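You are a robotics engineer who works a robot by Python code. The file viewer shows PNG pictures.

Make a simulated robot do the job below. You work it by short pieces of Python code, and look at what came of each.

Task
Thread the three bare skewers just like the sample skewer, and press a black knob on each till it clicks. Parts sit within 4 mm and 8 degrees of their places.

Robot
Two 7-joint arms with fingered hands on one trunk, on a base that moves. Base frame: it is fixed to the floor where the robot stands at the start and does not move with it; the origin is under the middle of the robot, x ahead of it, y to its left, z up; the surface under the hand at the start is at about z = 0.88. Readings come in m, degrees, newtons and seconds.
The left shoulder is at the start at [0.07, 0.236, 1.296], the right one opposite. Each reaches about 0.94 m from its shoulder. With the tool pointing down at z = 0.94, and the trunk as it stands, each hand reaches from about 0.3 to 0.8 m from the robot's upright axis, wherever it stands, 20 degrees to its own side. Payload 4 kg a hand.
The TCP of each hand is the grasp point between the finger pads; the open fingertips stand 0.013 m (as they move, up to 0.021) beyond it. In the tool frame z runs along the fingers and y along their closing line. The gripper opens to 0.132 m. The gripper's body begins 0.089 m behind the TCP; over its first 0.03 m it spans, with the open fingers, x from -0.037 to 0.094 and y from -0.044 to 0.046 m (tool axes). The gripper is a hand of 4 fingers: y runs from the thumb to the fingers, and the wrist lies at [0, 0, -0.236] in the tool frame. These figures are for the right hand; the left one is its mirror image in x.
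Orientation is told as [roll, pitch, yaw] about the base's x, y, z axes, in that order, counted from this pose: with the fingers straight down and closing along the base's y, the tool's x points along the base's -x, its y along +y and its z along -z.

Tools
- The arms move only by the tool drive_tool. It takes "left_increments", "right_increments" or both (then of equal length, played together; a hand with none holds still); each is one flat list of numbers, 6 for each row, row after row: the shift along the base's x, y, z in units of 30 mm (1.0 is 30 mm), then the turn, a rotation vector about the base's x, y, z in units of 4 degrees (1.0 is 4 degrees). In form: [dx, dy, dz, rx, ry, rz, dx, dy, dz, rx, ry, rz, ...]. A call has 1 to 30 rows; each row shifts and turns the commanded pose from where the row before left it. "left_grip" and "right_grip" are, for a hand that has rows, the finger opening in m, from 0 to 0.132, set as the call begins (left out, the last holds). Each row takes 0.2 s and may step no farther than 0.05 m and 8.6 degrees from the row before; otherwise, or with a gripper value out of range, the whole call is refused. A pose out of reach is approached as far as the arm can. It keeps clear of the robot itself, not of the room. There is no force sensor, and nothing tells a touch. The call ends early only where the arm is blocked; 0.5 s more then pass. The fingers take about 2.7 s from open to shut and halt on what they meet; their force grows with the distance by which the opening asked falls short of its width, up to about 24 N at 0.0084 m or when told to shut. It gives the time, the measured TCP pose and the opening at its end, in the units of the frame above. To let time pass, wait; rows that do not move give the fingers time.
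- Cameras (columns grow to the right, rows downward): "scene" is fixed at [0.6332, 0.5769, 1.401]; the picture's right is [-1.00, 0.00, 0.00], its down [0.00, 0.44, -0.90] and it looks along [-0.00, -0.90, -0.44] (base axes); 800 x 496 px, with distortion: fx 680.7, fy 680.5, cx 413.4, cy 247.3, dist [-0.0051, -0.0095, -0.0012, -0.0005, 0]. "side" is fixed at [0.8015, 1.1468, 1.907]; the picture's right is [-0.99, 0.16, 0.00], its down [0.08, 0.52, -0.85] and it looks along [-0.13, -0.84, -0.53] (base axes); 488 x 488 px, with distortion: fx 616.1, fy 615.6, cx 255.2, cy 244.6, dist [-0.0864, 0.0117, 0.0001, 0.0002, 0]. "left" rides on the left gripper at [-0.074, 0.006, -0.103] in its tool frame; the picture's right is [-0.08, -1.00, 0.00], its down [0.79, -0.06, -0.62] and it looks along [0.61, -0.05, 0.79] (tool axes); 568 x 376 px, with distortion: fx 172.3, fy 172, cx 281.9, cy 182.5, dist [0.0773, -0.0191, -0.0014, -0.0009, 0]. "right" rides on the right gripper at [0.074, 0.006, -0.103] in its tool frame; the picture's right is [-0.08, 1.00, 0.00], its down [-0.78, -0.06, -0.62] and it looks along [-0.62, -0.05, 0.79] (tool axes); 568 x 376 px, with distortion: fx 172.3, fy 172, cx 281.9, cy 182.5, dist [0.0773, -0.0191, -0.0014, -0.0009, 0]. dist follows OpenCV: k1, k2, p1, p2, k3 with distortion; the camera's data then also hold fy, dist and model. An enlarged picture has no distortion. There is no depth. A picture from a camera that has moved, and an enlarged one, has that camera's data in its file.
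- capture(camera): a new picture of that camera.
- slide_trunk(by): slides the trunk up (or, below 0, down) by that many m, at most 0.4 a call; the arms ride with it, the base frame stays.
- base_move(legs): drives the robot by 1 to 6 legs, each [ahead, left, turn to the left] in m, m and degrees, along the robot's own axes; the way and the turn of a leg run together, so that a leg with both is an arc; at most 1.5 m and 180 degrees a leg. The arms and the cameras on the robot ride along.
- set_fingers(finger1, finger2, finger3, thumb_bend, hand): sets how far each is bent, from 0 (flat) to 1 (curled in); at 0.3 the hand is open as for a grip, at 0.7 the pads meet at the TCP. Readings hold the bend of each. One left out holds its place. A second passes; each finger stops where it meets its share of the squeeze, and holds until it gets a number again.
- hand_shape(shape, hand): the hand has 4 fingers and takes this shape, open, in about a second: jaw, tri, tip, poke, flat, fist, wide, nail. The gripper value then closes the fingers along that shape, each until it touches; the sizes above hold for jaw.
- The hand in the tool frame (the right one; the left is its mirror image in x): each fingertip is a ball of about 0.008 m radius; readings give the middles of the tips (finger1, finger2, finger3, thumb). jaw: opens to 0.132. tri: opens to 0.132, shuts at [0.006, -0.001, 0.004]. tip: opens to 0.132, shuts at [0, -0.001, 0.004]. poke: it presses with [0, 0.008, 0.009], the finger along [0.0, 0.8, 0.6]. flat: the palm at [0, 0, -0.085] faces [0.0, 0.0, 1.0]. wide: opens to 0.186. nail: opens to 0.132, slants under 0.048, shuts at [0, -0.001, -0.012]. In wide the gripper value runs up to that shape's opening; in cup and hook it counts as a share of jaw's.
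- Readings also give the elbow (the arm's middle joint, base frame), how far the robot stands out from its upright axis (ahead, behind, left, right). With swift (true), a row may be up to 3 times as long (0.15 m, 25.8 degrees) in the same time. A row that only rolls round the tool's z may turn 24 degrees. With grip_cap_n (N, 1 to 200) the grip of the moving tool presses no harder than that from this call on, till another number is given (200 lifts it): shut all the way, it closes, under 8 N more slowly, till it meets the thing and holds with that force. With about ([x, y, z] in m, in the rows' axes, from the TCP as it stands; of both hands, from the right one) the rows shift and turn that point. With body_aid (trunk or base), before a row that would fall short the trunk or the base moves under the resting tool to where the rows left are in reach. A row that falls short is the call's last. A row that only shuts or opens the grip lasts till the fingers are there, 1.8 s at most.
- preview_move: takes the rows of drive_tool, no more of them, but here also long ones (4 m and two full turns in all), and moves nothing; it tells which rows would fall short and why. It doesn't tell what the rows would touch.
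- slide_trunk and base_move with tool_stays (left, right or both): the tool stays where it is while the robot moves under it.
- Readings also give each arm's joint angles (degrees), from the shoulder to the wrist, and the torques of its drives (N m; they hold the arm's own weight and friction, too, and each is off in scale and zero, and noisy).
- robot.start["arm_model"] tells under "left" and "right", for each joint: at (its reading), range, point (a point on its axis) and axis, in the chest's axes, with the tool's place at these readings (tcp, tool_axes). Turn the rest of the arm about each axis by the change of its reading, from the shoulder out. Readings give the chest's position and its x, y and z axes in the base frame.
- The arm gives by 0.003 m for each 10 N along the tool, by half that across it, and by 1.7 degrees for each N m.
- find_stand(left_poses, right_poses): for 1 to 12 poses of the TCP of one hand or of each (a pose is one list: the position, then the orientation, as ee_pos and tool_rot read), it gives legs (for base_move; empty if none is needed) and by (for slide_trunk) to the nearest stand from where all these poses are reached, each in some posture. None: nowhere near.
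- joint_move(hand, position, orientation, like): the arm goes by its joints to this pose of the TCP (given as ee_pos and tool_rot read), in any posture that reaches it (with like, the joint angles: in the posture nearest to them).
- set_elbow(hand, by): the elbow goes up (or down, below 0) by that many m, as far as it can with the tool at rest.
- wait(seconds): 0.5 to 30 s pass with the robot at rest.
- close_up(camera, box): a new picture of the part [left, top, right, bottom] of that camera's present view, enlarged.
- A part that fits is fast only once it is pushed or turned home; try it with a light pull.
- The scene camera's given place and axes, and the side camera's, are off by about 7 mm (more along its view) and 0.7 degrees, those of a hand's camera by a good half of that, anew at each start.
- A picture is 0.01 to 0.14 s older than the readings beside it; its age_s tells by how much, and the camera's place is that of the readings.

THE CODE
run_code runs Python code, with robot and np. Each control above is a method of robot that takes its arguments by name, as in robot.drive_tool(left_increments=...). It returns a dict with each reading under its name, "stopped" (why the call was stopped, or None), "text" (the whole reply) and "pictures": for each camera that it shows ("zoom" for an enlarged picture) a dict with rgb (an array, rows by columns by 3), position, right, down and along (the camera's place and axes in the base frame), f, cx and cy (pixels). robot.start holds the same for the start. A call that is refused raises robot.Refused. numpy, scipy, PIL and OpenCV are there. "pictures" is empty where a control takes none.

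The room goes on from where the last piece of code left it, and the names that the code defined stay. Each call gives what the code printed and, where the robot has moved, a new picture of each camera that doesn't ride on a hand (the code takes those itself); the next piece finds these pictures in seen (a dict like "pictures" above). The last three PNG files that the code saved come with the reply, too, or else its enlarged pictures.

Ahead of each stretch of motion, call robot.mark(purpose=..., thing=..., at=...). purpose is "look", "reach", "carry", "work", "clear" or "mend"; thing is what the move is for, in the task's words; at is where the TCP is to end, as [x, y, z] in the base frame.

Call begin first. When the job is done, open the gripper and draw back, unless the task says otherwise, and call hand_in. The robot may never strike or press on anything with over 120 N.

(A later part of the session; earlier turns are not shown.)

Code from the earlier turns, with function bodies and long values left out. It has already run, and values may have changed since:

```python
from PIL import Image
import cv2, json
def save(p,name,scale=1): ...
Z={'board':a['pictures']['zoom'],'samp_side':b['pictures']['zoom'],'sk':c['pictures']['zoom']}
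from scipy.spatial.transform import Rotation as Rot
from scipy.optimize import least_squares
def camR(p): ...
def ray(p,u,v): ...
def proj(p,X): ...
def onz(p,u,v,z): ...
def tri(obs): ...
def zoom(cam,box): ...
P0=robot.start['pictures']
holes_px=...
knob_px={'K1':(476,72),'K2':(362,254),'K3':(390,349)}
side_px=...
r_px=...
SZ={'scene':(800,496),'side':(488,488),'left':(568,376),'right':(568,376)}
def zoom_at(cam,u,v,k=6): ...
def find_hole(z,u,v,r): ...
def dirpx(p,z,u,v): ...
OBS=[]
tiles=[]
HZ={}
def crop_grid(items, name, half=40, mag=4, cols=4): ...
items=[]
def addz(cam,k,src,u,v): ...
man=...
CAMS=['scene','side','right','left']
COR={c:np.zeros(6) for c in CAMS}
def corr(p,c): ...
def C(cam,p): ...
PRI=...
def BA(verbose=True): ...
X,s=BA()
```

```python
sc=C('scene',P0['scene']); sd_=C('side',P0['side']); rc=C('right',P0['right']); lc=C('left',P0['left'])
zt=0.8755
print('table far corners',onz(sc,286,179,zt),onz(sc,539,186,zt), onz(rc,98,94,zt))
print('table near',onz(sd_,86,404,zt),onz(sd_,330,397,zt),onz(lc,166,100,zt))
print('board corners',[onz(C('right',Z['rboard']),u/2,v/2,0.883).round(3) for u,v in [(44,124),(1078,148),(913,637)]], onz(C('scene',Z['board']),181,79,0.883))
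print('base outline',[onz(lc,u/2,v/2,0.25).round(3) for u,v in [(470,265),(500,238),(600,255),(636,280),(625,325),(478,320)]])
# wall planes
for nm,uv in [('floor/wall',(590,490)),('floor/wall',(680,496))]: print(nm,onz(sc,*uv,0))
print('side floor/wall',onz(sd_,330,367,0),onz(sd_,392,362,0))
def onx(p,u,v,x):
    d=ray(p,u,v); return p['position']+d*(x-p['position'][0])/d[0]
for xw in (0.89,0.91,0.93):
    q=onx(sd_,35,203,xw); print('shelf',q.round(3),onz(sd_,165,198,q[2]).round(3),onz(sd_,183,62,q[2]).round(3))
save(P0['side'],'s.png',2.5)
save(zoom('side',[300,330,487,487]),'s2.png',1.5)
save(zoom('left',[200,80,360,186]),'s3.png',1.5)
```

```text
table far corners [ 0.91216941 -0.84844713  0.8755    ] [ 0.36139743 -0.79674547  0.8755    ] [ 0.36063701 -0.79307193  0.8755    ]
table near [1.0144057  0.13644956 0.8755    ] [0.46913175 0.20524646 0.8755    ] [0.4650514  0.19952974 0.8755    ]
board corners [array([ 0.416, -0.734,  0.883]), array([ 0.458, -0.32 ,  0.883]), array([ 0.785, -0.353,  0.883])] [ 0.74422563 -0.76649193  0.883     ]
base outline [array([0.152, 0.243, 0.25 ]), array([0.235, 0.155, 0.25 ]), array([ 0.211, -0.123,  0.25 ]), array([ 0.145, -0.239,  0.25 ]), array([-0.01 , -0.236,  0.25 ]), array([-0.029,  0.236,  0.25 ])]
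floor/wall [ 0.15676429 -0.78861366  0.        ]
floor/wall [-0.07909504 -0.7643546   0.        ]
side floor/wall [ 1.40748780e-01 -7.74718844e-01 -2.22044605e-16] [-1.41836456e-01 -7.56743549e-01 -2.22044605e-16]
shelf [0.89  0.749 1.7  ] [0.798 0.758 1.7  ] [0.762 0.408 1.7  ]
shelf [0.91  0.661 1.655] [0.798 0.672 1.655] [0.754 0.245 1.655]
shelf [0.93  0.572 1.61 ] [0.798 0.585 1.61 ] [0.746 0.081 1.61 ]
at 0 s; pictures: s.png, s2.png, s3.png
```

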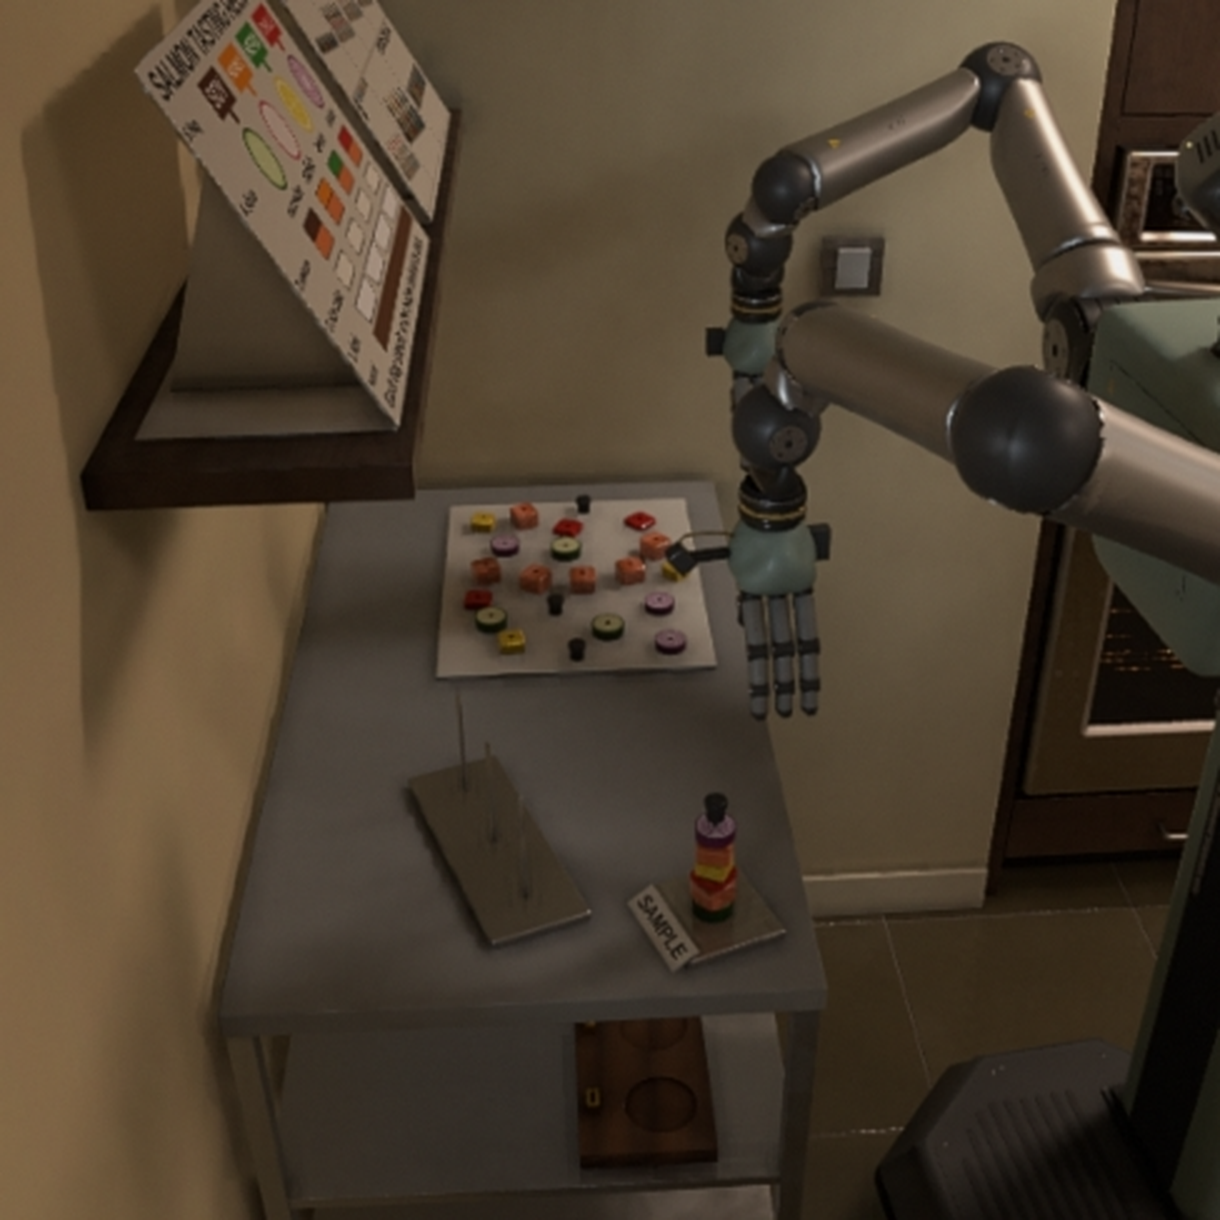

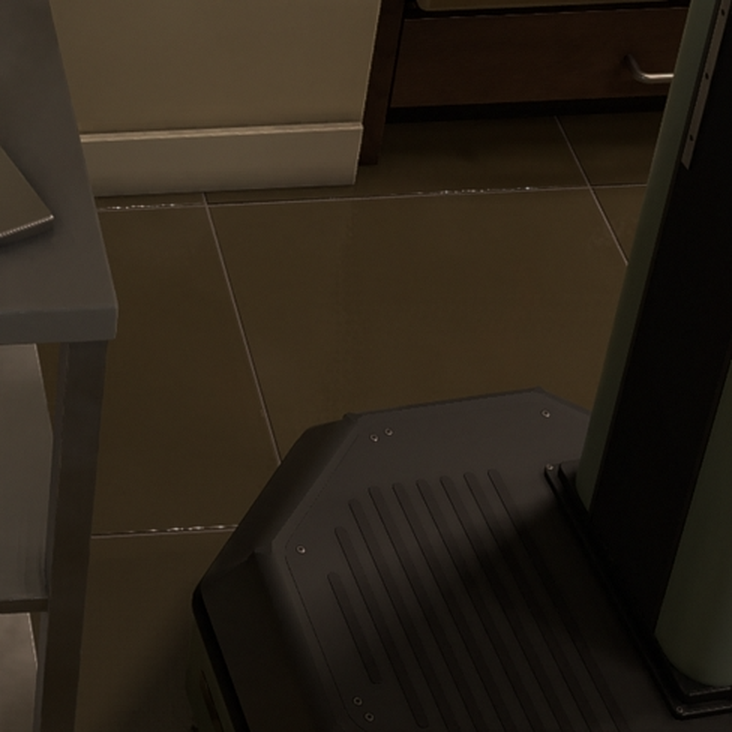

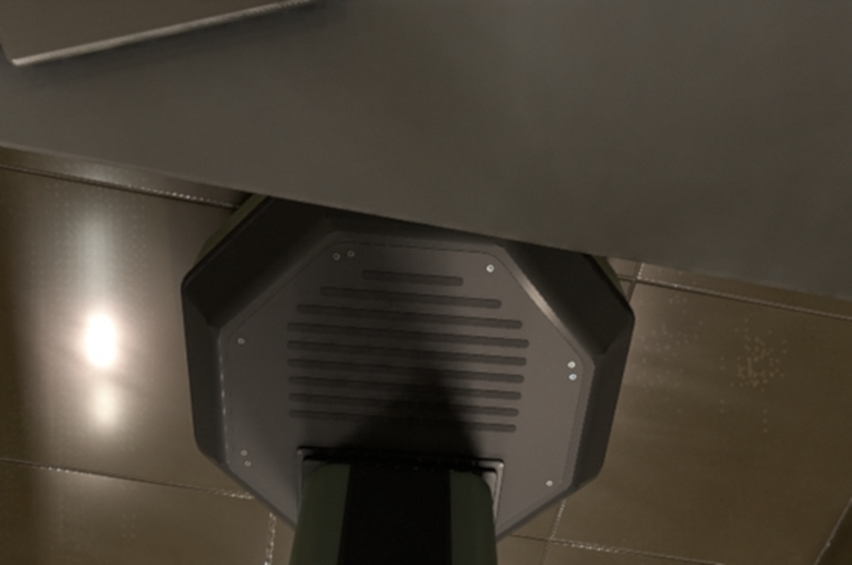

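```python
n=np.array([np.cos(np.radians(-6)),np.sin(np.radians(-6)),0])
for gap in (0,0.02):
    d=ray(sd_,35,203); t=(n@np.array([1.0144,0.136,0])+gap-n@sd_['position'])/(n@d); q=sd_['position']+t*d
    print('shelf',q.round(3),onz(sd_,165,199,q[2]).round(3),onz(sd_,183,58,q[2]).round(3))
def rect_view(cam,z,P,half=0.03,res=0.0001):
    # picture warped to the upright plane through P that faces the camera
    p=C(cam,z); d=P-p['position']; d[2]=0; d/=np.linalg.norm(d); r=np.array([d[1],-d[0],0])
    g=np.arange(-half,half,res); A,B=np.meshgrid(g,-g)
    uv=proj(p,P+A.reshape(-1,1)*r+B.reshape(-1,1)*np.array([0,0,1.])).reshape(len(g),len(g),2).astype(np.float32)
    dd=P-p['position']; el=np.arctan2(-dd[2],np.hypot(*dd[:2]))
    return cv2.remap(z['rgb'],uv[...,0],uv[...,1],cv2.INTER_CUBIC),el
T=[]
KN={}
for k,(u,v) in knob_px.items():
    KN[k]=onz(C('scene',Z['board']),u,v,0.909)
    HZ['scene',k]=zoom_at('scene',*proj(sc,KN[k])[0])
for k in ['O3','Z3','S5','Y3','R3','K3']:
    P=(X|KN)[k]-[0,0,0.008]
    im,el=rect_view('scene',HZ['scene',k],P,0.026,0.000125)
    im=np.clip(im*1.8,0,255).astype(np.uint8)
    for t in range(-25,26,5):
        cv2.line(im,(208+t*8,0),(208+t*8,8),(0,255,255));cv2.line(im,(0,208+t*8),(8,208+t*8),(0,255,255))
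    cv2.putText(im,'%s el %.1f'%(k,np.degrees(el)),(12,30),0,0.6,(255,255,255)); T.append(im)
Image.fromarray(np.vstack([np.hstack(T[:3]),np.hstack(T[3:])])).save('t.png')
print(KN)
```

```text
shelf [1.019 0.179 1.41 ] [0.797 0.204 1.41 ] [ 0.706 -0.689  1.41 ]
shelf [1.033 0.118 1.379] [0.797 0.144 1.379] [ 0.701 -0.804  1.379]
{'K1': array([ 0.5617502, -0.708124 ,  0.909    ]), 'K2': array([ 0.6314366, -0.4553997,  0.909    ]), 'K3': array([ 0.61895136, -0.35371821,  0.909     ])}
at 0 s; pictures: t.png
```

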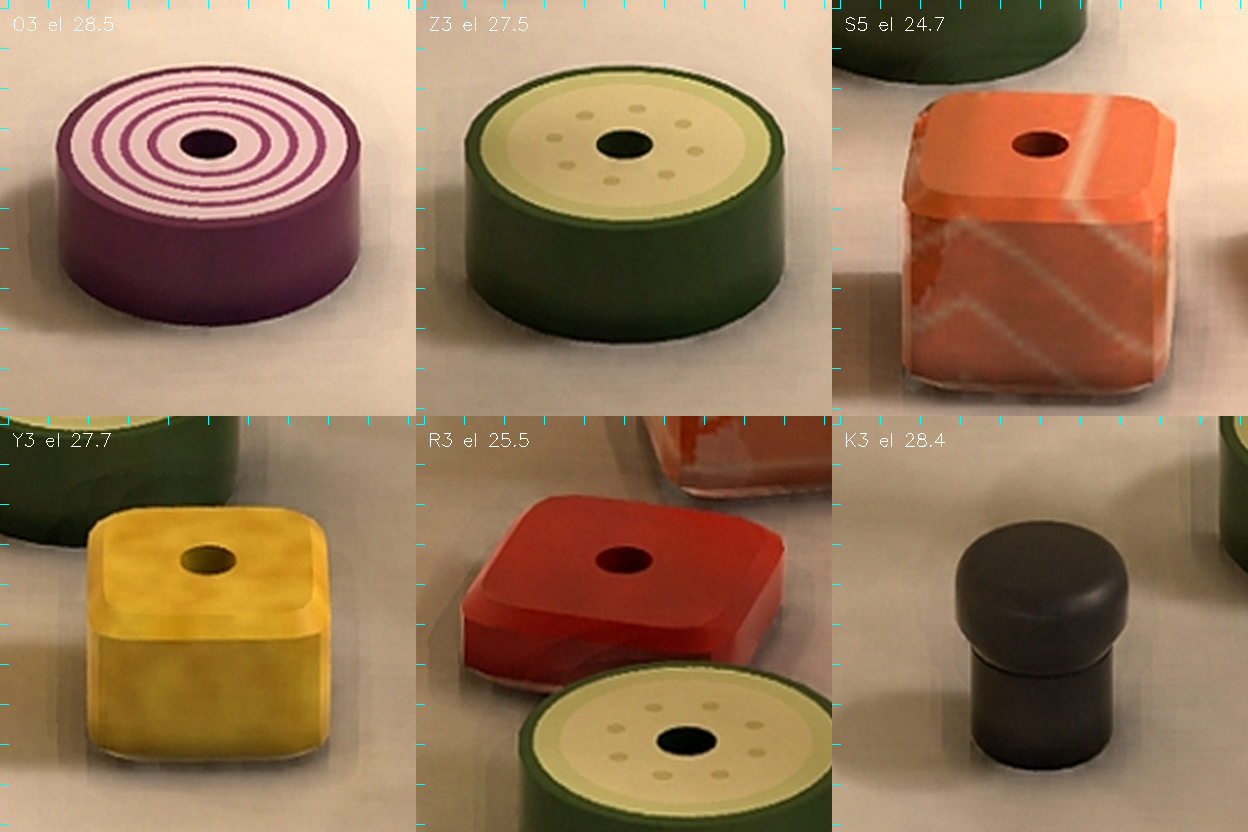

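```python
ZB=0.8834
def top_view(cam,z,P,half=0.03,res=0.0002):
    p=C(cam,z); g=np.arange(-half,half,res); A,B=np.meshgrid(g,g)
    # picture: right = -y, down = -x  (seen from the robot)
    pts=P+np.stack([-B.ravel(),-A.ravel(),0*A.ravel()],1)
    uv=proj(p,pts).reshape(len(g),len(g),2).astype(np.float32)
    return cv2.remap(z['rgb'],uv[...,0],uv[...,1],cv2.INTER_CUBIC)
sq=[k for k in sorted(X) if k[0] in 'SYR' and k[1:].isdigit()]
T=[]
for k in sq:
    im=top_view('right',HZ['right',k],X[k]-[0,0,0.002]); cv2.putText(im,k,(5,20),0,0.6,(255,255,255)); T.append(im)
Image.fromarray(np.vstack([np.hstack(T[i:i+4]) for i in (0,4,8)])).save('t.png')
T=[]
for k in sq:
    im=np.clip(top_view('scene',HZ['scene',k],X[k]-[0,0,0.001])*1.6,0,255).astype(np.uint8); cv2.putText(im,k,(5,20),0,0.6,(255,255,255)); T.append(im)
Image.fromarray(np.vstack([np.hstack(T[i:i+4]) for i in (0,4,8)])).save('t2.png')
ss=onz(C('scene',Z['sknob']),603/1.5,386/1.5,0.9895); print(ss, onz(C('side',Z['samp_side']),249,135,0.9895))
Z['sknob2']=zoom('scene',[410,375,600,493])
im,el=rect_view('scene',Z['sknob2'],ss+[0,0,0.005],0.04,0.0001)
im=np.clip(im*2.0,0,255).astype(np.uint8)
for t in range(-35,36,5):
    cv2.line(im,(400+t*10,0),(400+t*10,8),(0,255,255));cv2.line(im,(0,400+t*10),(8,400+t*10),(0,255,255))
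Image.fromarray(im).save('t3.png'); print(np.degrees(el))
```

```text
[0.54955042 0.09110568 0.9895    ] [0.54955915 0.09095654 0.9895    ]
39.80035406955164
at 0 s; pictures: t.png, t2.png, t3.png
```

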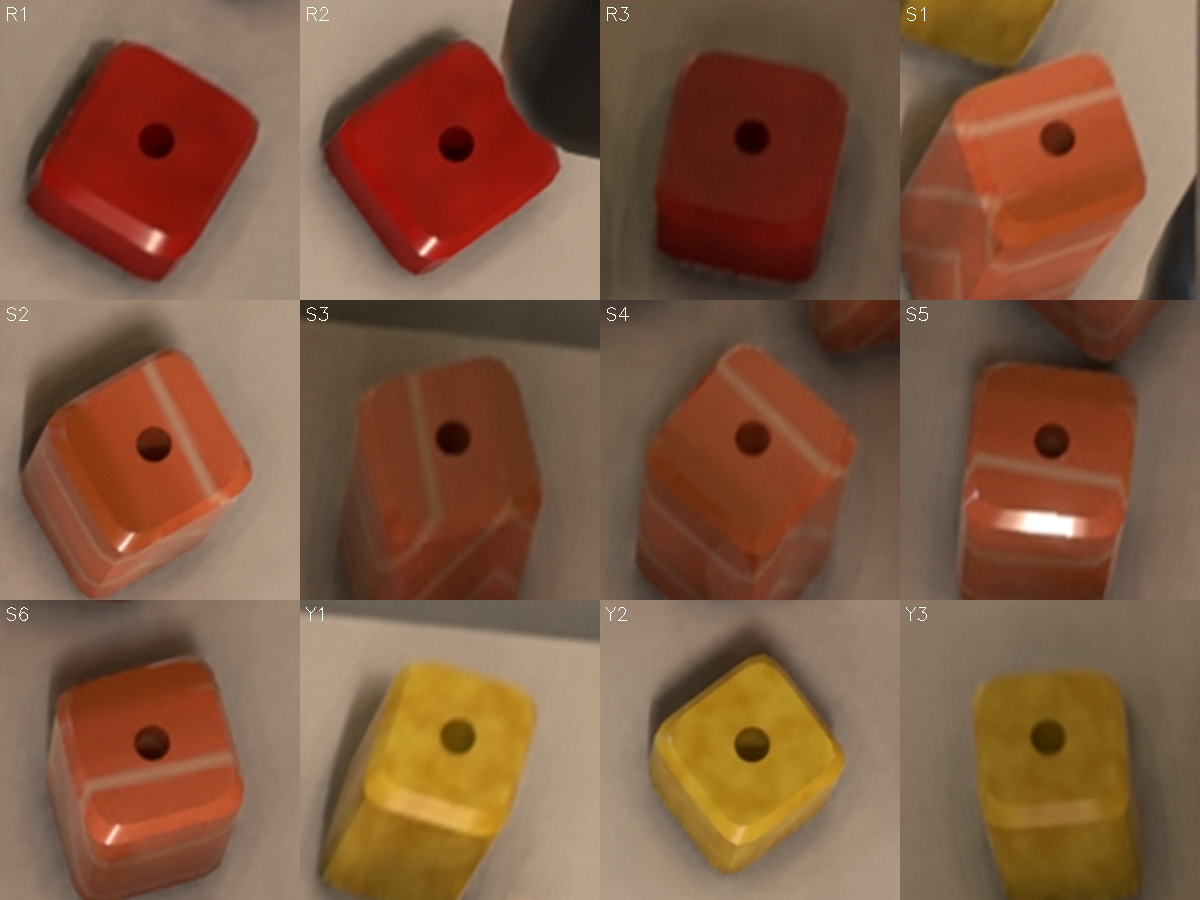

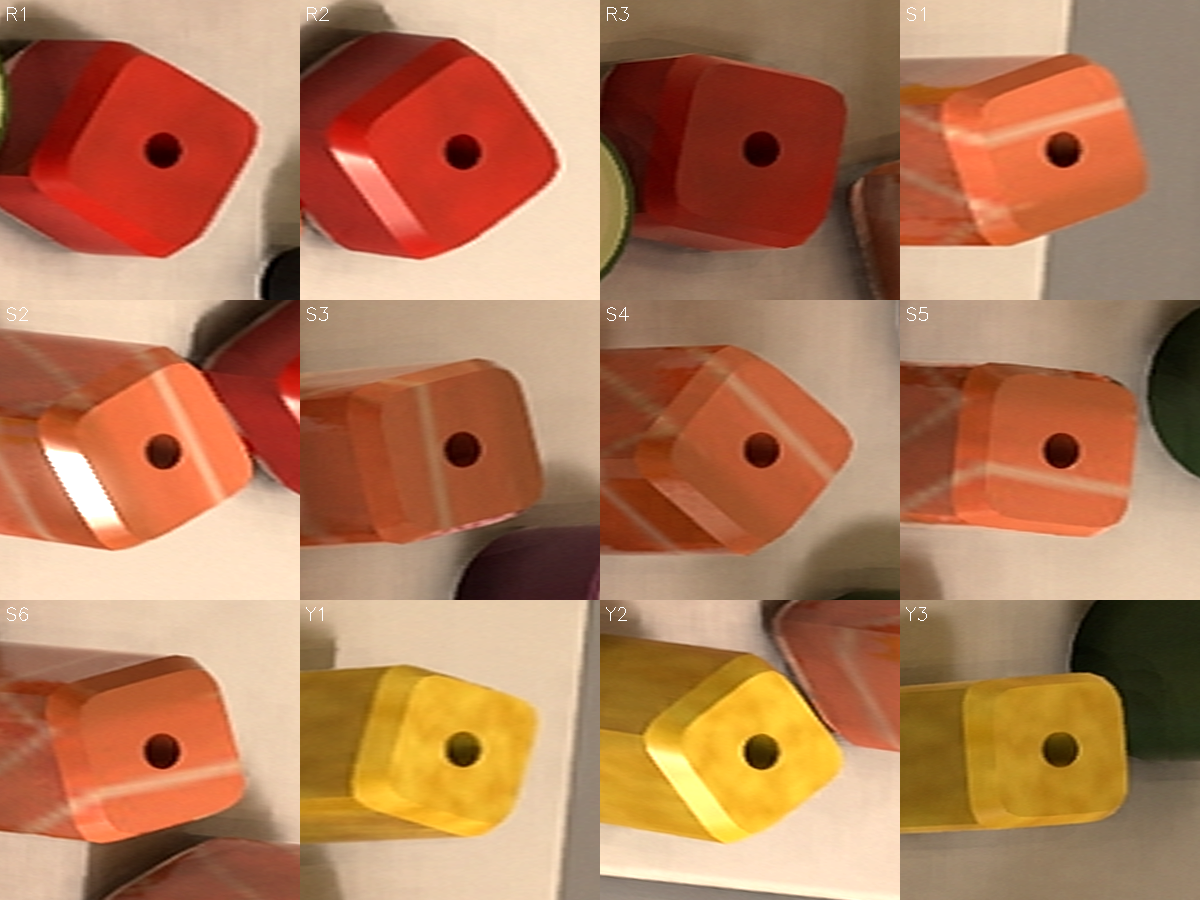

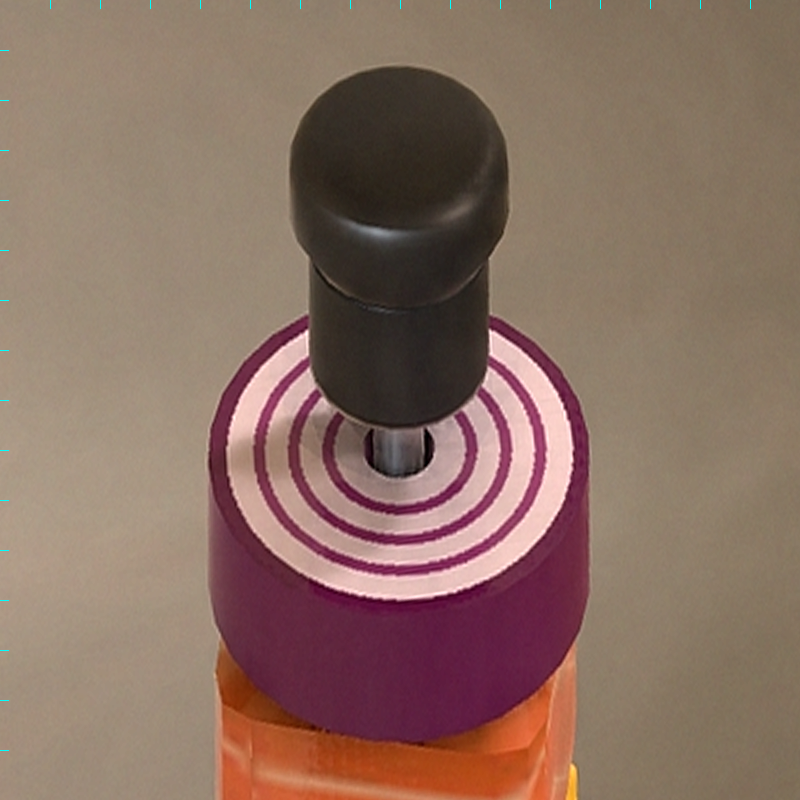

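```python
DIM={'Z':(0.040,0.014),'O':(0.038,0.012),'S':(0.032,0.024),'Y':(0.030,0.018),'R':(0.034,0.010),'K':(0.022,0.022)}
def rsq(w,r=0.004,n=4):
    pts=[]
    for q in range(4):
        c=np.array([[1,1],[-1,1],[-1,-1],[1,-1]][q])*(w/2-r)
        for t in np.linspace(0,np.pi/2,n): pts.append(c+r*np.array([np.cos(t+q*np.pi/2),np.sin(t+q*np.pi/2)]))
    return np.array(pts)
def outline(t,P,yaw,dz=0,inset=0):
    w=DIM[t][0]-2*inset
    if t in 'SYR': o=rsq(w,0.005-inset*0.5)
    else: o=w/2*np.stack([np.cos(np.linspace(0,2*np.pi,40)),np.sin(np.linspace(0,2*np.pi,40))],1)
    c,s_=np.cos(np.radians(yaw)),np.sin(np.radians(yaw))
    o=o@np.array([[c,s_],[-s_,c]])
    return np.c_[o+P[:2],np.full(len(o),P[2]+dz)]
def draw(im,p,pts,sc=1,col=(0,255,255),closed=True):
    uv=(proj(p,pts)+0.5)*sc-0.5; cv2.polylines(im,[np.round(uv*16).astype(np.int32)],closed,col,1,cv2.LINE_AA,4)
YAW={'R1':-33,'R2':35,'R3':-11,'S1':20,'S2':30,'S3':11,'S4':-41,'S5':-5,'S6':14,'Y1':-17,'Y2':38,'Y3':3}
T=[]
for k in sq:
    z=HZ['scene',k]; p=C('scene',z); im=cv2.resize(np.clip(z['rgb']*1.7,0,255).astype(np.uint8),None,fx=2,fy=2,interpolation=cv2.INTER_CUBIC)
    draw(im,p,outline(k[0],X[k],YAW[k],-0.002),2); draw(im,p,outline(k[0],X[k],YAW[k],-DIM[k[0]][1]+0.001),2,(0,255,0))
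    u,v=proj(p,X[k]-[0,0,DIM[k[0]][1]/2])[0]*2
    c=cv2.getRectSubPix(im,(340,280),(u,v)); cv2.putText(c,k,(5,20),0,0.6,(255,255,255)); T.append(c)
Image.fromarray(np.vstack([np.hstack(T[i:i+4]) for i in (0,4,8)])).save('t.png')
ps=C('side',Z['side'])
sp=[onz(ps,u/2,v/2,0.8875) for u,v in [(627,908),(794,850)]]; print('sample plate edge',np.degrees(np.arctan2(*(sp[1]-sp[0])[1::-1])))
sp=[onz(ps,u/2,v/2,0.8875) for u,v in [(278,874),(449,818)]]; print('stand edge',np.degrees(np.arctan2(*(sp[1]-sp[0])[1::-1])))
z=Z['samp_side']; p=C('side',z); im=cv2.resize(np.clip(z['rgb']*1.8,0,255).astype(np.uint8),None,fx=2.5,fy=2.5,interpolation=cv2.INTER_CUBIC); im0=im.copy()
SY=[('S',0.9255,45),('R',0.9355,45),('Y',0.9535,-32),('S',0.9775,-15)]
for t,zz,yw in SY: draw(im,p,outline(t,np.r_[ss[:2],zz],yw,-DIM[t][1]+0.001),2.5)
Image.fromarray(np.hstack([im0[100:900,400:850],im[100:900,400:850]])).save('t2.png')
```

```text
sample plate edge -164.43039402399822
stand edge -164.2852971083868
at 0 s; pictures: t.png, t2.png
```

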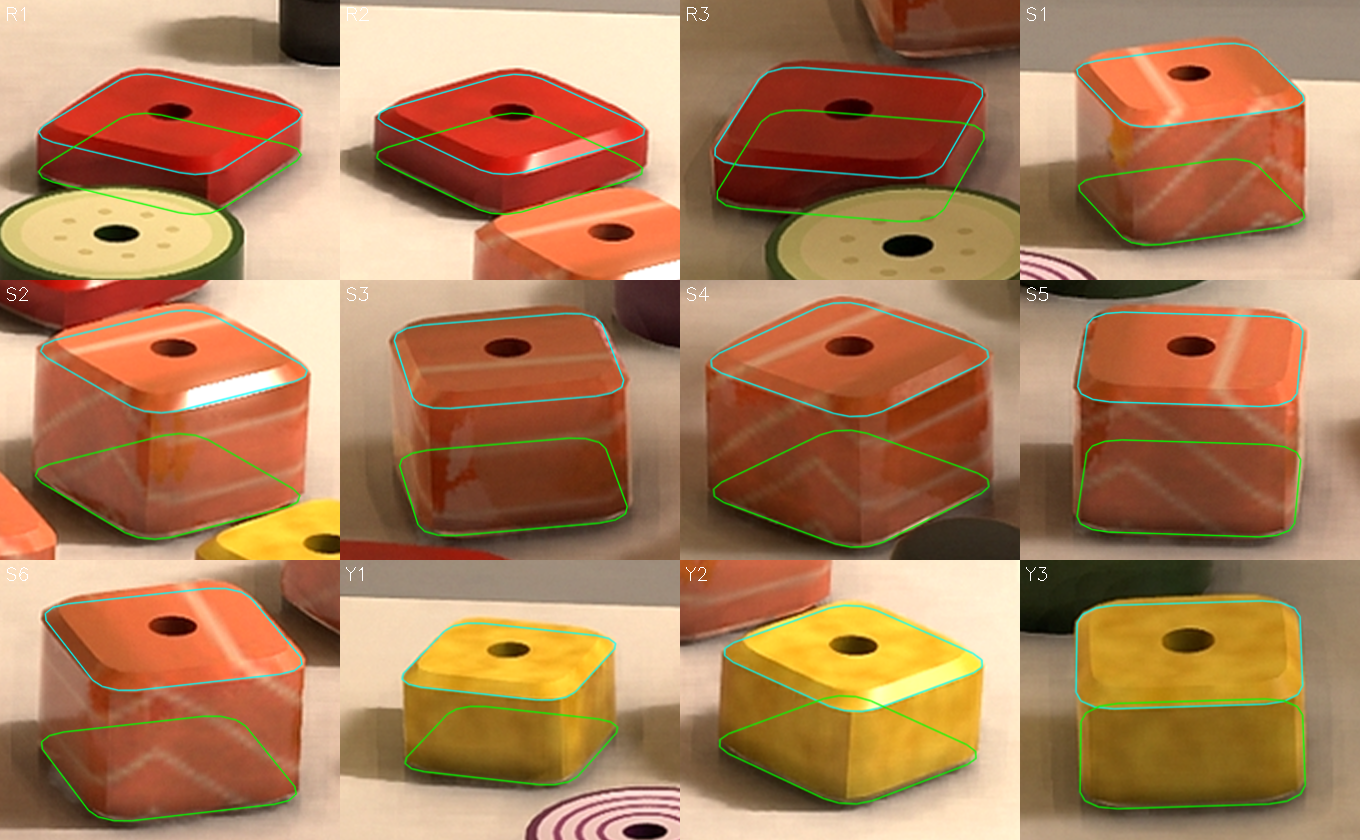

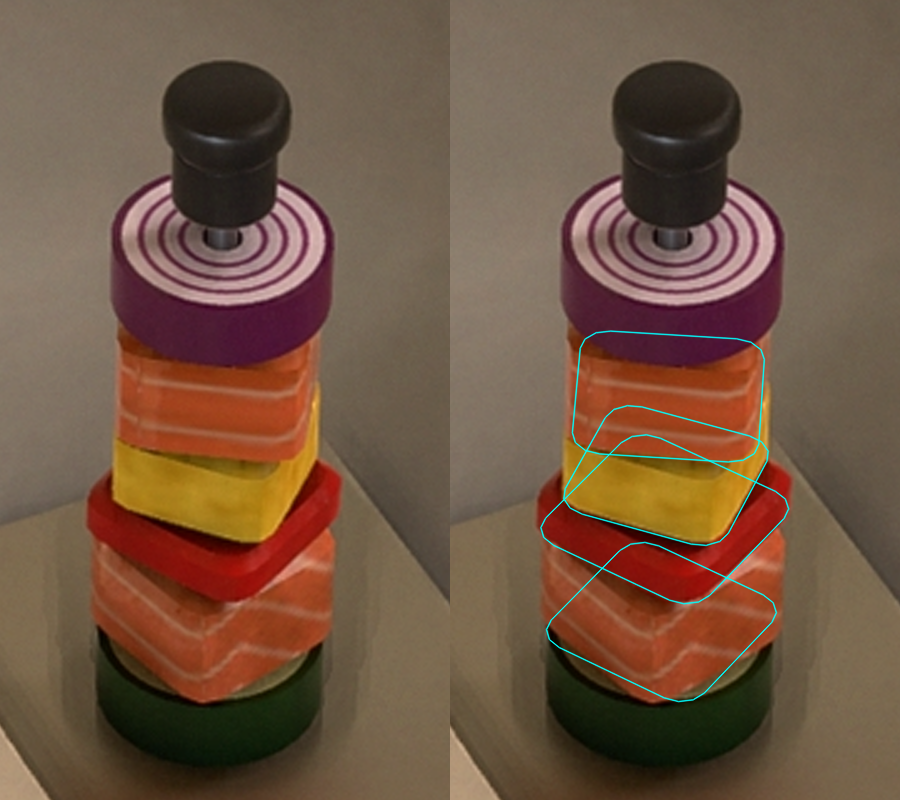

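```python
AM=robot.start['arm_model']
R0=np.diag([-1.,1,-1])
def rpy2R(rpy): return Rot.from_euler('xyz',rpy,degrees=True).as_matrix()@R0
def R2rpy(R): return Rot.from_matrix(R@R0.T).as_euler('xyz',degrees=True)
def toolR(yaw,lean=0): return Rot.from_euler('z',yaw,degrees=True).as_matrix()@Rot.from_euler('y',-lean,degrees=True).as_matrix()@R0
print(toolR(0,26)[:,2])
def fk(hand,q):
    m=AM[hand]; R=np.eye(3); t=np.zeros(3); pts=[]
    for i in range(7):
        p=np.array(m['point'][i]); a=np.array(m['axis'][i]); a=a/np.linalg.norm(a)
        pts.append(R@p+t)
        Ri=Rot.from_rotvec(a*np.radians(q[i]-m['at'][i])).as_matrix()
        t=t+R@(p-Ri@p); R=R@Ri
    return R@np.array(m['tcp'])+t, R@np.array(m['tool_axes']).T, np.array(pts)
def chest(bx,by,h,z=1.2963): return np.array([bx,by,z]),Rot.from_euler('z',h,degrees=True).as_matrix()
def ik(hand,pos,R,ch,q0,w=0.0005):
    lo,hi=np.array(AM[hand]['range']).T; pc=ch[1].T@(pos-ch[0]); Rc=ch[1].T@R
    def f(q):
        p,Rr,_=fk(hand,q)
        return np.r_[(p-pc)*100,Rot.from_matrix(Rr@Rc.T).as_rotvec()*20,w*(q-q0)]
    s=least_squares(f,np.clip(q0,lo+1,hi-1),bounds=(lo,hi))
    return s.x,np.linalg.norm(s.fun[:6]),fk(hand,s.x)[2]@ch[1].T+ch[0]
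q0=np.array(AM['right']['at'])
tests=[('A',[.769,-.129,1.045],45,0),('A',[.769,-.129,1.045],73,10),('C',[.7235,.046,1.045],45,0),('Clow',[.7235,.046,.93],33,0),('C',[.7235,.046,1.0],73,10),('Clow',[.7235,.046,.9],45,26),('Y1',[.703,-.696,.90],-17,0),('Y1',[.703,-.696,.90],-17,12),('R3',[.725,-.504,.90],-11,0),('Y2',[.4675,-.527,.90],38,0),('Y2',[.4675,-.527,.90],-52,10),('O3',[.505,-.366,.90],0,0),('Z3',[.574,-.41,.90],0,26)]
for b in [(0.08,-0.09,0,1.2963),(0.06,-0.12,20,1.2963),(0.06,-0.12,20,1.22)]:
    print(b)
    for nme,p,yw,ln in tests:
        q,e,pts=ik('right',np.array(p),toolR(yw,ln),chest(*b),q0)
        print('  ',nme,yw,ln,'err %.3f'%e,q.round(0),'elbow',pts[3].round(2),'j5',pts[4].round(3))
poses=[list(p)+list(R2rpy(toolR(yw,ln))) for _,p,yw,ln in tests[:12]]
print(robot.find_stand(right_poses=[[float(x) for x in p] for p in poses])['text'])
```

```text
[ 0.43837115  0.         -0.89879405]
(0.08, -0.09, 0, 1.2963)
   A 45 0 err 12.053 [-66. 147.  61.  95. -46.  13.  22.] elbow [ 0.43 -0.49  1.41] j5 [ 0.615 -0.286  1.342]
   A 73 10 err 9.646 [-66. 147.  59.  94. -40.  15.  -4.] elbow [ 0.43 -0.49  1.41] j5 [ 0.62  -0.294  1.332]
   C 45 0 err 19.904 [-66. 147.  63. 108. -34.   7.  35.] elbow [ 0.43 -0.49  1.41] j5 [ 0.563 -0.251  1.333]
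   Clow 33 0 err 23.406 [-66. 147.  52. 111. -24.   3.  45.] elbow [ 0.43 -0.49  1.4 ] j5 [ 0.555 -0.274  1.274]
   C 73 10 err 18.976 [-66. 147.  57. 109. -25.   5.   7.] elbow [ 0.43 -0.49  1.41] j5 [ 0.562 -0.264  1.299]
   Clow 45 26 err 21.116 [-66. 147.  45. 113. -12.  -6.  28.] elbow [ 0.43 -0.49  1.4 ] j5 [ 0.543 -0.289  1.243]
   Y1 -17 0 err 4.189 [-66. 143.  -4.  64. -10.  37.  64.] elbow [ 0.41 -0.53  1.38] j5 [ 0.608 -0.638  1.21 ]
   Y1 -17 12 err 1.636 [-66. 140.  -2.  67.  -8.  28.  63.] elbow [ 0.4  -0.55  1.38] j5 [ 0.595 -0.642  1.196]
   R3 -11 0 err 3.061 [-66. 147.  18.  76. -30.  28.  60.] elbow [ 0.43 -0.5   1.39] j5 [ 0.648 -0.489  1.214]
   Y2 38 0 err 0.000 [-41. 123.   2. 118. -41.   5.   5.] elbow [ 0.3  -0.61  1.42] j5 [ 0.463 -0.522  1.215]
   Y2 -52 10 err 0.001 [ 42.  80. -54. 121. -84. -22.  90.] elbow [ 0.22 -0.66  1.24] j5 [ 0.453 -0.508  1.209]
   O3 0 0 err 0.000 [-57. 144.  23. 121. -39.   3.  71.] elbow [ 0.4  -0.52  1.43] j5 [ 0.502 -0.365  1.215]
   Z3 0 26 err 0.000 [-56. 131.  17. 124. -26. -26.  55.] elbow [ 0.36 -0.58  1.4 ] j5 [ 0.465 -0.43   1.188]
(0.06, -0.12, 20, 1.2963)
   A 45 0 err 3.252 [-66. 147.  57.  78. -67.  22.  21.] elbow [ 0.53 -0.38  1.41] j5 [ 0.704 -0.163  1.353]
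   A 73 10 err 0.582 [-66. 147.  54.  76. -61.  26.  -7.] elbow [ 0.53 -0.38  1.41] j5 [ 0.715 -0.173  1.347]
   C 45 0 err 10.248 [-66. 147.  61.  94. -50.  14.  40.] elbow [ 0.53 -0.37  1.41] j5 [ 0.636 -0.123  1.345]
   Clow 33 0 err 13.188 [-66. 147.  46.  99. -32.   9.  55.] elbow [ 0.53 -0.38  1.4 ] j5 [ 0.631 -0.156  1.263]
   C 73 10 err 8.547 [-66. 147.  53.  96. -37.  11.  14.] elbow [ 0.53 -0.38  1.4 ] j5 [ 0.637 -0.139  1.299]
   Clow 45 26 err 10.372 [-66. 147.  37. 104. -16.  -6.  40.] elbow [ 0.53 -0.38  1.4 ] j5 [ 0.611 -0.18   1.219]
   Y1 -17 0 err 0.000 [-65. 118.   2.  53. -34.  44.  43.] elbow [ 0.46 -0.55  1.34] j5 [ 0.679 -0.647  1.193]
   Y1 -17 12 err 0.000 [ 23.  81. -26.  58. -71.  -7.   8.] elbow [ 0.37 -0.62  1.25] j5 [ 0.639 -0.686  1.208]
   R3 -11 0 err 0.000 [-59. 126.  11.  77. -41.  28.  54.] elbow [ 0.48 -0.51  1.38] j5 [ 0.7   -0.477  1.206]
   Y2 38 0 err 0.000 [ -1. 120. -50. 126. -33.   1.   4.] elbow [ 0.33 -0.6   1.45] j5 [ 0.467 -0.526  1.215]
   Y2 -52 10 err 0.000 [  2. 118. -50. 132. -38. -15.  98.] elbow [ 0.33 -0.61  1.44] j5 [ 0.449 -0.498  1.211]
   O3 0 0 err 0.000 [-40. 118.   5. 131. -48.  -6.  70.] elbow [ 0.43 -0.56  1.41] j5 [ 0.512 -0.369  1.214]
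   Z3 0 26 err 0.000 [-10. 105. -29. 133. -33. -34.  48.] elbow [ 0.35 -0.62  1.36] j5 [ 0.471 -0.439  1.185]
(0.06, -0.12, 20, 1.22)
   A 45 0 err 3.160 [-66. 147.  70.  72. -82.  20.  14.] elbow [ 0.53 -0.37  1.34] j5 [ 0.707 -0.158  1.35 ]
   A 73 10 err 0.502 [-66. 147.  68.  69. -78.  24. -16.] elbow [ 0.53 -0.37  1.34] j5 [ 0.72  -0.169  1.348]
   C 45 0 err 9.705 [-66. 147.  72.  90. -62.  16.  37.] elbow [ 0.53 -0.37  1.34] j5 [ 0.635 -0.114  1.331]
   Clow 33 0 err 10.934 [-66. 147.  56.  95. -44.  13.  53.] elbow [ 0.53 -0.38  1.33] j5 [ 0.635 -0.132  1.239]
   C 73 10 err 7.144 [-66. 147.  64.  92. -50.  15.  12.] elbow [ 0.53 -0.37  1.33] j5 [ 0.639 -0.12   1.286]
   Clow 45 26 err 6.523 [-66. 147.  47. 102. -27.  -4.  41.] elbow [ 0.53 -0.38  1.33] j5 [ 0.615 -0.149  1.186]
   Y1 -17 0 err 0.000 [-49. 120.  -6.  57. -44.  46.  37.] elbow [ 0.44 -0.55  1.31] j5 [ 0.684 -0.643  1.191]
   Y1 -17 12 err 0.000 [-21. 108. -13.  72. -50.  21.  32.] elbow [ 0.38 -0.61  1.31] j5 [ 0.635 -0.65   1.2  ]
   R3 -11 0 err 0.000 [-46. 127.   8.  81. -49.  31.  51.] elbow [ 0.46 -0.52  1.35] j5 [ 0.699 -0.473  1.204]
   Y2 38 0 err 0.000 [ 11. 129. -51. 130. -40.  10.   5.] elbow [ 0.28 -0.59  1.42] j5 [ 0.459 -0.518  1.214]
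   Y2 -52 10 err 0.000 [ 14. 127. -50. 137. -45.  -5. 100.] elbow [ 0.28 -0.6   1.41] j5 [ 0.439 -0.489  1.211]
   O3 0 0 err 0.000 [-20. 118.   1. 136. -57.   4.  72.] elbow [ 0.39 -0.58  1.36] j5 [ 0.499 -0.364  1.215]
   Z3 0 26 err 0.000 [  4. 114. -31. 139. -41. -24.  57.] elbow [ 0.33 -0.61  1.35] j5 [ 0.464 -0.427  1.189]
legs: [[0.075, -0.075, 0.0], [0.0, 0.0, 30.0]]
by: -0.1
at 0 s; pictures: scene, side
```

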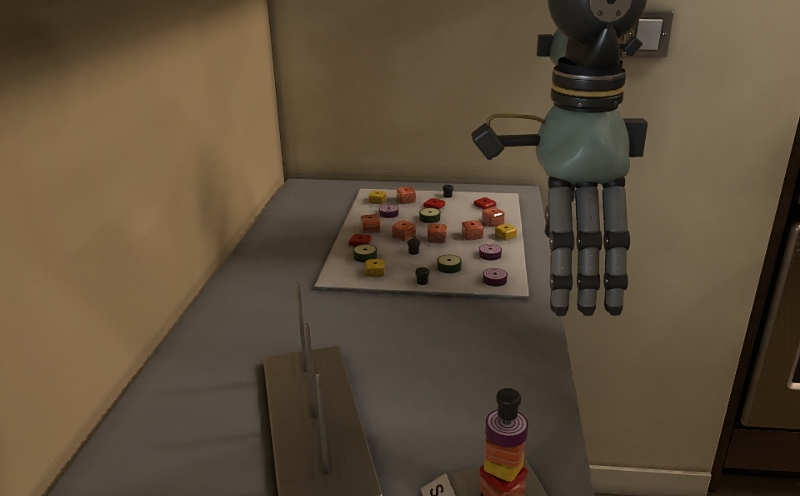

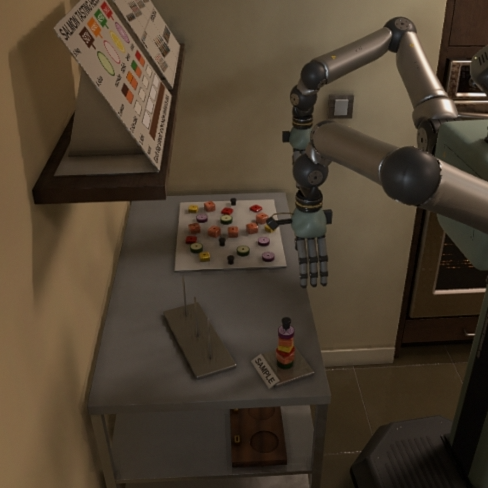

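```python
qL=np.array(AM['left']['at'])
p,R,pts=fk('right',qL); print(p,R2rpy(R),pts[3])
qf=np.array([110,35,-80,80,-65,20,-60.])
for b in [(0.075,-0.075,0,1.2963),(0.075,-0.075,15,1.2963),(0.065,-0.11,25,1.2963),(0.065,-0.11,25,1.22)]:
    print(b)
    for nme,p,yw,ln in tests:
        q,e,pts=ik('right',np.array(p),toolR(yw,ln),chest(*b),qf)
        print('  ',nme,yw,ln,'err %.3f'%e,q.round(0),'elbow',pts[3].round(2),'j5',pts[4].round(3))
```

```text
[ 0.47861126  0.00291417 -0.18372463] [5.74087244e-02 2.74922352e-01 1.79995533e+02] [ 0.3747393  -0.26607479  0.15998816]
(0.075, -0.075, 0, 1.2963)
   A 45 0 err 0.001 [ 105.  -13. -143.   32.  -68.   55.    4.] elbow [ 0.47 -0.21  1.36] j5 [ 0.721 -0.086  1.326]
   A 73 10 err 0.000 [  99.    2. -104.   37.  -81.   23.  -36.] elbow [ 0.49 -0.29  1.35] j5 [ 0.735 -0.156  1.352]
   C 45 0 err 1.732 [ 113.  -23. -146.   47.  -39.   56.   44.] elbow [ 0.44 -0.16  1.4 ] j5 [0.643 0.022 1.322]
   Clow 33 0 err 2.133 [  99.  -23. -143.   41.  -45.   44.   48.] elbow [ 0.45 -0.16  1.32] j5 [0.648 0.024 1.221]
   C 73 10 err 0.001 [  98.  -20. -119.   30.  -68.   35.  -16.] elbow [ 0.46 -0.16  1.32] j5 [0.671 0.02  1.298]
   Clow 45 26 err 0.000 [ 74.   2. -85.  61. -59. -20.   4.] elbow [ 0.48 -0.29  1.21] j5 [ 0.647 -0.068  1.18 ]
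   Y1 -17 0 err 1.444 [  84.   34. -147.   16.  -53.   53.   22.] elbow [ 0.43 -0.49  1.24] j5 [ 0.675 -0.623  1.182]
   Y1 -17 12 err 0.000 [ 79.  47. -88.  26. -69.   3.  -4.] elbow [ 0.4  -0.54  1.25] j5 [ 0.642 -0.673  1.208]
   R3 -11 0 err 0.000 [ 83.  33. -93.  33. -81.   3.  11.] elbow [ 0.45 -0.47  1.26] j5 [ 0.725 -0.501  1.215]
   Y2 38 0 err 0.000 [  87.   81. -103.  112.  -76.   -6.   -8.] elbow [ 0.22 -0.65  1.29] j5 [ 0.472 -0.534  1.214]
   Y2 -52 10 err 0.000 [  85.   82. -102.  119.  -75.  -19.   88.] elbow [ 0.22 -0.65  1.28] j5 [ 0.449 -0.504  1.21 ]
   O3 0 0 err 0.000 [  85.   59. -100.  116.  -78.   -9.   57.] elbow [ 0.35 -0.59  1.27] j5 [ 0.515 -0.372  1.214]
   Z3 0 26 err 0.000 [ 78.  73. -99. 121. -54. -31.  39.] elbow [ 0.27 -0.63  1.27] j5 [ 0.464 -0.442  1.184]
(0.075, -0.075, 15, 1.2963)
   A 45 0 err 0.000 [ 105.   22. -111.   59.  -84.   20.    5.] elbow [ 0.54 -0.3   1.37] j5 [ 0.749 -0.112  1.355]
   A 73 10 err 0.000 [ 98.  33. -95.  68. -83.  10. -23.] elbow [ 0.54 -0.36  1.34] j5 [ 0.742 -0.172  1.355]
   C 45 0 err 0.000 [ 103.   -2. -112.   43.  -84.   26.   14.] elbow [ 0.52 -0.16  1.36] j5 [0.694 0.063 1.352]
   Clow 33 0 err 0.000 [ 86.  -3. -96.  33. -84.   3.  18.] elbow [ 0.52 -0.15  1.27] j5 [0.72  0.049 1.245]
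   C 73 10 err 0.000 [ 93.  13. -93.  60. -79.   5.  -9.] elbow [ 0.54 -0.24  1.31] j5 [ 0.701 -0.003  1.31 ]
   Clow 45 26 err 0.000 [ 74.  25. -85.  82. -60. -23.  16.] elbow [ 0.53 -0.32  1.21] j5 [ 0.655 -0.065  1.181]
   Y1 -17 0 err 0.001 [  86.   55. -142.   21.  -60.   49.   13.] elbow [ 0.47 -0.49  1.26] j5 [ 0.707 -0.637  1.188]
   Y1 -17 12 err 0.000 [ 77.  78. -93.  51. -64.   6.   8.] elbow [ 0.38 -0.58  1.27] j5 [ 0.642 -0.668  1.207]
   R3 -11 0 err 0.000 [ 81.  64. -93.  61. -79.   2.  23.] elbow [ 0.45 -0.53  1.27] j5 [ 0.724 -0.501  1.215]
   Y2 38 0 err 0.000 [  86.  107. -104.  118.  -74.   -7.  -13.] elbow [ 0.22 -0.63  1.29] j5 [ 0.472 -0.536  1.214]
   Y2 -52 10 err 16.260 [  92.   54. -147.  136.  -84.  -50. -172.] elbow [ 0.48 -0.49  1.28] j5 [ 0.42  -0.281  1.097]
   O3 0 0 err 0.000 [  86.   83. -103.  127.  -76.  -11.   58.] elbow [ 0.36 -0.59  1.29] j5 [ 0.517 -0.374  1.213]
   Z3 0 26 err 0.000 [  85.   97. -111.  130.  -47.  -32.   35.] elbow [ 0.27 -0.62  1.29] j5 [ 0.463 -0.444  1.183]
(0.065, -0.11, 25, 1.2963)
   A 45 0 err 0.000 [ 107.   34. -112.   67.  -84.   18.   11.] elbow [ 0.56 -0.33  1.37] j5 [ 0.749 -0.116  1.356]
   A 73 10 err 0.000 [ 98.  45. -94.  75. -84.   8. -17.] elbow [ 0.56 -0.39  1.33] j5 [ 0.744 -0.175  1.355]
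   C 45 0 err 0.000 [ 104.   10. -111.   52.  -84.   22.   21.] elbow [ 0.54 -0.18  1.37] j5 [0.697 0.058 1.354]
   Clow 33 0 err 0.000 [ 86.  10. -94.  44. -84.   1.  26.] elbow [ 0.55 -0.18  1.27] j5 [0.722 0.047 1.245]
   C 73 10 err 0.000 [ 92.  23. -93.  67. -79.   4.  -4.] elbow [ 0.57 -0.25  1.31] j5 [ 0.703 -0.004  1.31 ]
   Clow 45 26 err 0.000 [ 73.  35. -85.  86. -60. -25.  22.] elbow [ 0.56 -0.33  1.21] j5 [ 0.657 -0.063  1.182]
   Y1 -17 0 err 0.000 [ 75.  74. -95.  27. -77.  16.  -3.] elbow [ 0.47 -0.54  1.26] j5 [ 0.71  -0.676  1.212]
   Y1 -17 12 err 0.000 [  88.   94. -109.   63.  -60.    6.   15.] elbow [ 0.38 -0.61  1.29] j5 [ 0.641 -0.669  1.207]
   R3 -11 0 err 0.000 [ 83.  78. -97.  72. -76.   3.  30.] elbow [ 0.45 -0.55  1.28] j5 [ 0.724 -0.5    1.215]
   Y2 38 0 err 0.000 [  85.  120. -105.  123.  -73.   -8.  -11.] elbow [ 0.23 -0.64  1.3 ] j5 [ 0.473 -0.537  1.214]
   Y2 -52 10 err 12.196 [ -66.  137.   -2.  144.  -67.  -49. -172.] elbow [ 0.54 -0.41  1.37] j5 [ 0.427 -0.312  1.134]
   O3 0 0 err 0.000 [  85.   93. -105.  132.  -75.  -12.   62.] elbow [ 0.38 -0.61  1.29] j5 [ 0.52  -0.374  1.213]
   Z3 0 26 err 0.000 [  87.  109. -115.  134.  -47.  -35.   36.] elbow [ 0.29 -0.64  1.29] j5 [ 0.467 -0.447  1.182]
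(0.065, -0.11, 25, 1.22)
   A 45 0 err 0.000 [ 119.   30. -124.   66.  -84.   30.   10.] elbow [ 0.54 -0.31  1.36] j5 [ 0.737 -0.107  1.349]
   A 73 10 err 0.000 [ 113.   42. -107.   74.  -84.   20.  -16.] elbow [ 0.55 -0.38  1.32] j5 [ 0.731 -0.166  1.352]
   C 45 0 err 0.000 [ 114.    6. -122.   50.  -84.   37.   19.] elbow [ 0.52 -0.17  1.35] j5 [0.681 0.066 1.344]
   Clow 33 0 err 0.000 [  98.   11. -106.   51.  -84.   15.   32.] elbow [ 0.55 -0.18  1.26] j5 [0.705 0.055 1.242]
   C 73 10 err 0.000 [101.  23. -94.  66. -84.  10.  -3.] elbow [ 0.56 -0.25  1.28] j5 [ 6.940e-01 -1.000e-03  1.309e+00]
   Clow 45 26 err 0.000 [ 83.  36. -86.  90. -68. -20.  29.] elbow [ 0.57 -0.33  1.19] j5 [ 0.652 -0.058  1.185]
   Y1 -17 0 err 0.000 [ 105.   77. -120.   34.  -84.   15.   -2.] elbow [ 0.46 -0.55  1.23] j5 [ 0.709 -0.677  1.212]
   Y1 -17 12 err 0.000 [ 96.  96. -98.  63. -76.  -2.   9.] elbow [ 0.37 -0.61  1.22] j5 [ 0.64  -0.679  1.208]
   R3 -11 0 err 0.000 [ 110.   79. -118.   75.  -84.    6.   31.] elbow [ 0.45 -0.56  1.24] j5 [ 0.722 -0.497  1.214]
   Y2 38 0 err 0.000 [ 82. 122. -88. 128. -84.   1.  -7.] elbow [ 0.21 -0.64  1.24] j5 [ 0.467 -0.526  1.215]
   Y2 -52 10 err 13.443 [ -66.  135.   -1.  144.  -76.  -49. -172.] elbow [ 0.54 -0.42  1.29] j5 [ 0.428 -0.31   1.058]
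   O3 0 0 err 0.001 [ 54.  97. -58. 138. -84.  -0.  67.] elbow [ 0.37 -0.61  1.24] j5 [ 0.505 -0.366  1.215]
   Z3 0 26 err 0.000 [  92.  112. -100.  140.  -68.  -27.   48.] elbow [ 0.27 -0.64  1.21] j5 [ 0.463 -0.434  1.187]
at 0 s; pictures: none, as the robot has not moved
```

```python
print('base front',onz(sd_,877/2.5,1172/2.5,0.15),onz(sd_,877/2.5,1172/2.5,0.10),onz(sd_,950/2.5,1062/2.5,0.15))
print('cabinet',onz(lc,165/2,272/2,0),onz(lc,165/2,272/2,0.88))
print('switch',tri([(sc,651,35),(sd_,341,107)]))
S=robot.start
def rows_from(poses,p0,Rm0):
    out=[];p=np.array(p0,float);R=Rm0
    for P,Rn in poses:
        out+=list((P-p)/0.03)+list(np.degrees(Rot.from_matrix(Rn@R.T).as_rotvec())/4); p=np.array(P,float);R=Rn
    return [float(x) for x in out]
def ease(n,a=0.3):
    # trapezoid speed profile, shares of the way at the end of each of n rows
    t=(np.arange(n)+0.5)/n; v=np.minimum(1,np.minimum(t,1-t)/a); return np.cumsum(v)/v.sum()
pl=np.array(S['left_ee_pos']); Rl=rpy2R(S['left_tool_rot'])
goal=np.array([0.33,0.38,1.11])
poses=[(pl+(goal-pl)*s+np.array([0.03,0.01,0])*np.sin(np.pi*s),Rot.from_euler('z',20*s,degrees=True).as_matrix()@Rl) for s in ease(13)]
lrows=rows_from(poses,pl,Rl); print(np.abs(np.reshape(lrows,(-1,6))).max(0))
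r=robot.preview_move(left_increments=lrows); print(r['text'], r.keys())
```

```text
base front [ 0.2549431  -0.12487491  0.15      ] [ 0.23944362 -0.16124991  0.1       ] [ 0.09217685 -0.29419191  0.15      ]
cabinet [-0.08524432  1.35661935  0.        ] [0.38406748 0.37267903 0.88      ]
switch (array([ 0.17142816, -0.79245214,  1.18852123]), [0.0028061940419048365, 0.00280619404190469])
[7.87009388e-01 1.47505947e+00 6.22535211e-03 2.03910413e-18
 2.55451313e-18 5.49295775e-01]
left hand would fall short: row 11, 12, 13 (row 11: joint 3, 5 at its end (1 is at the shoulder); short by 0.01 m and 0.0 degrees; another posture of the arm reaches the last pose; with body_aid the robot looks for a place from which the rows are in reach)
left fingertips at the last pose, as now bent (base frame): [[0.325, 0.459, 1.106], [0.303, 0.451, 1.106], [0.282, 0.443, 1.106], [0.355, 0.31, 1.107]] dict_keys(['stopped', 'text', 'left hand would fall short', 'left fingertips at the last pose, as now bent (base frame)', 'pictures'])
at 0 s; pictures: scene, side
```

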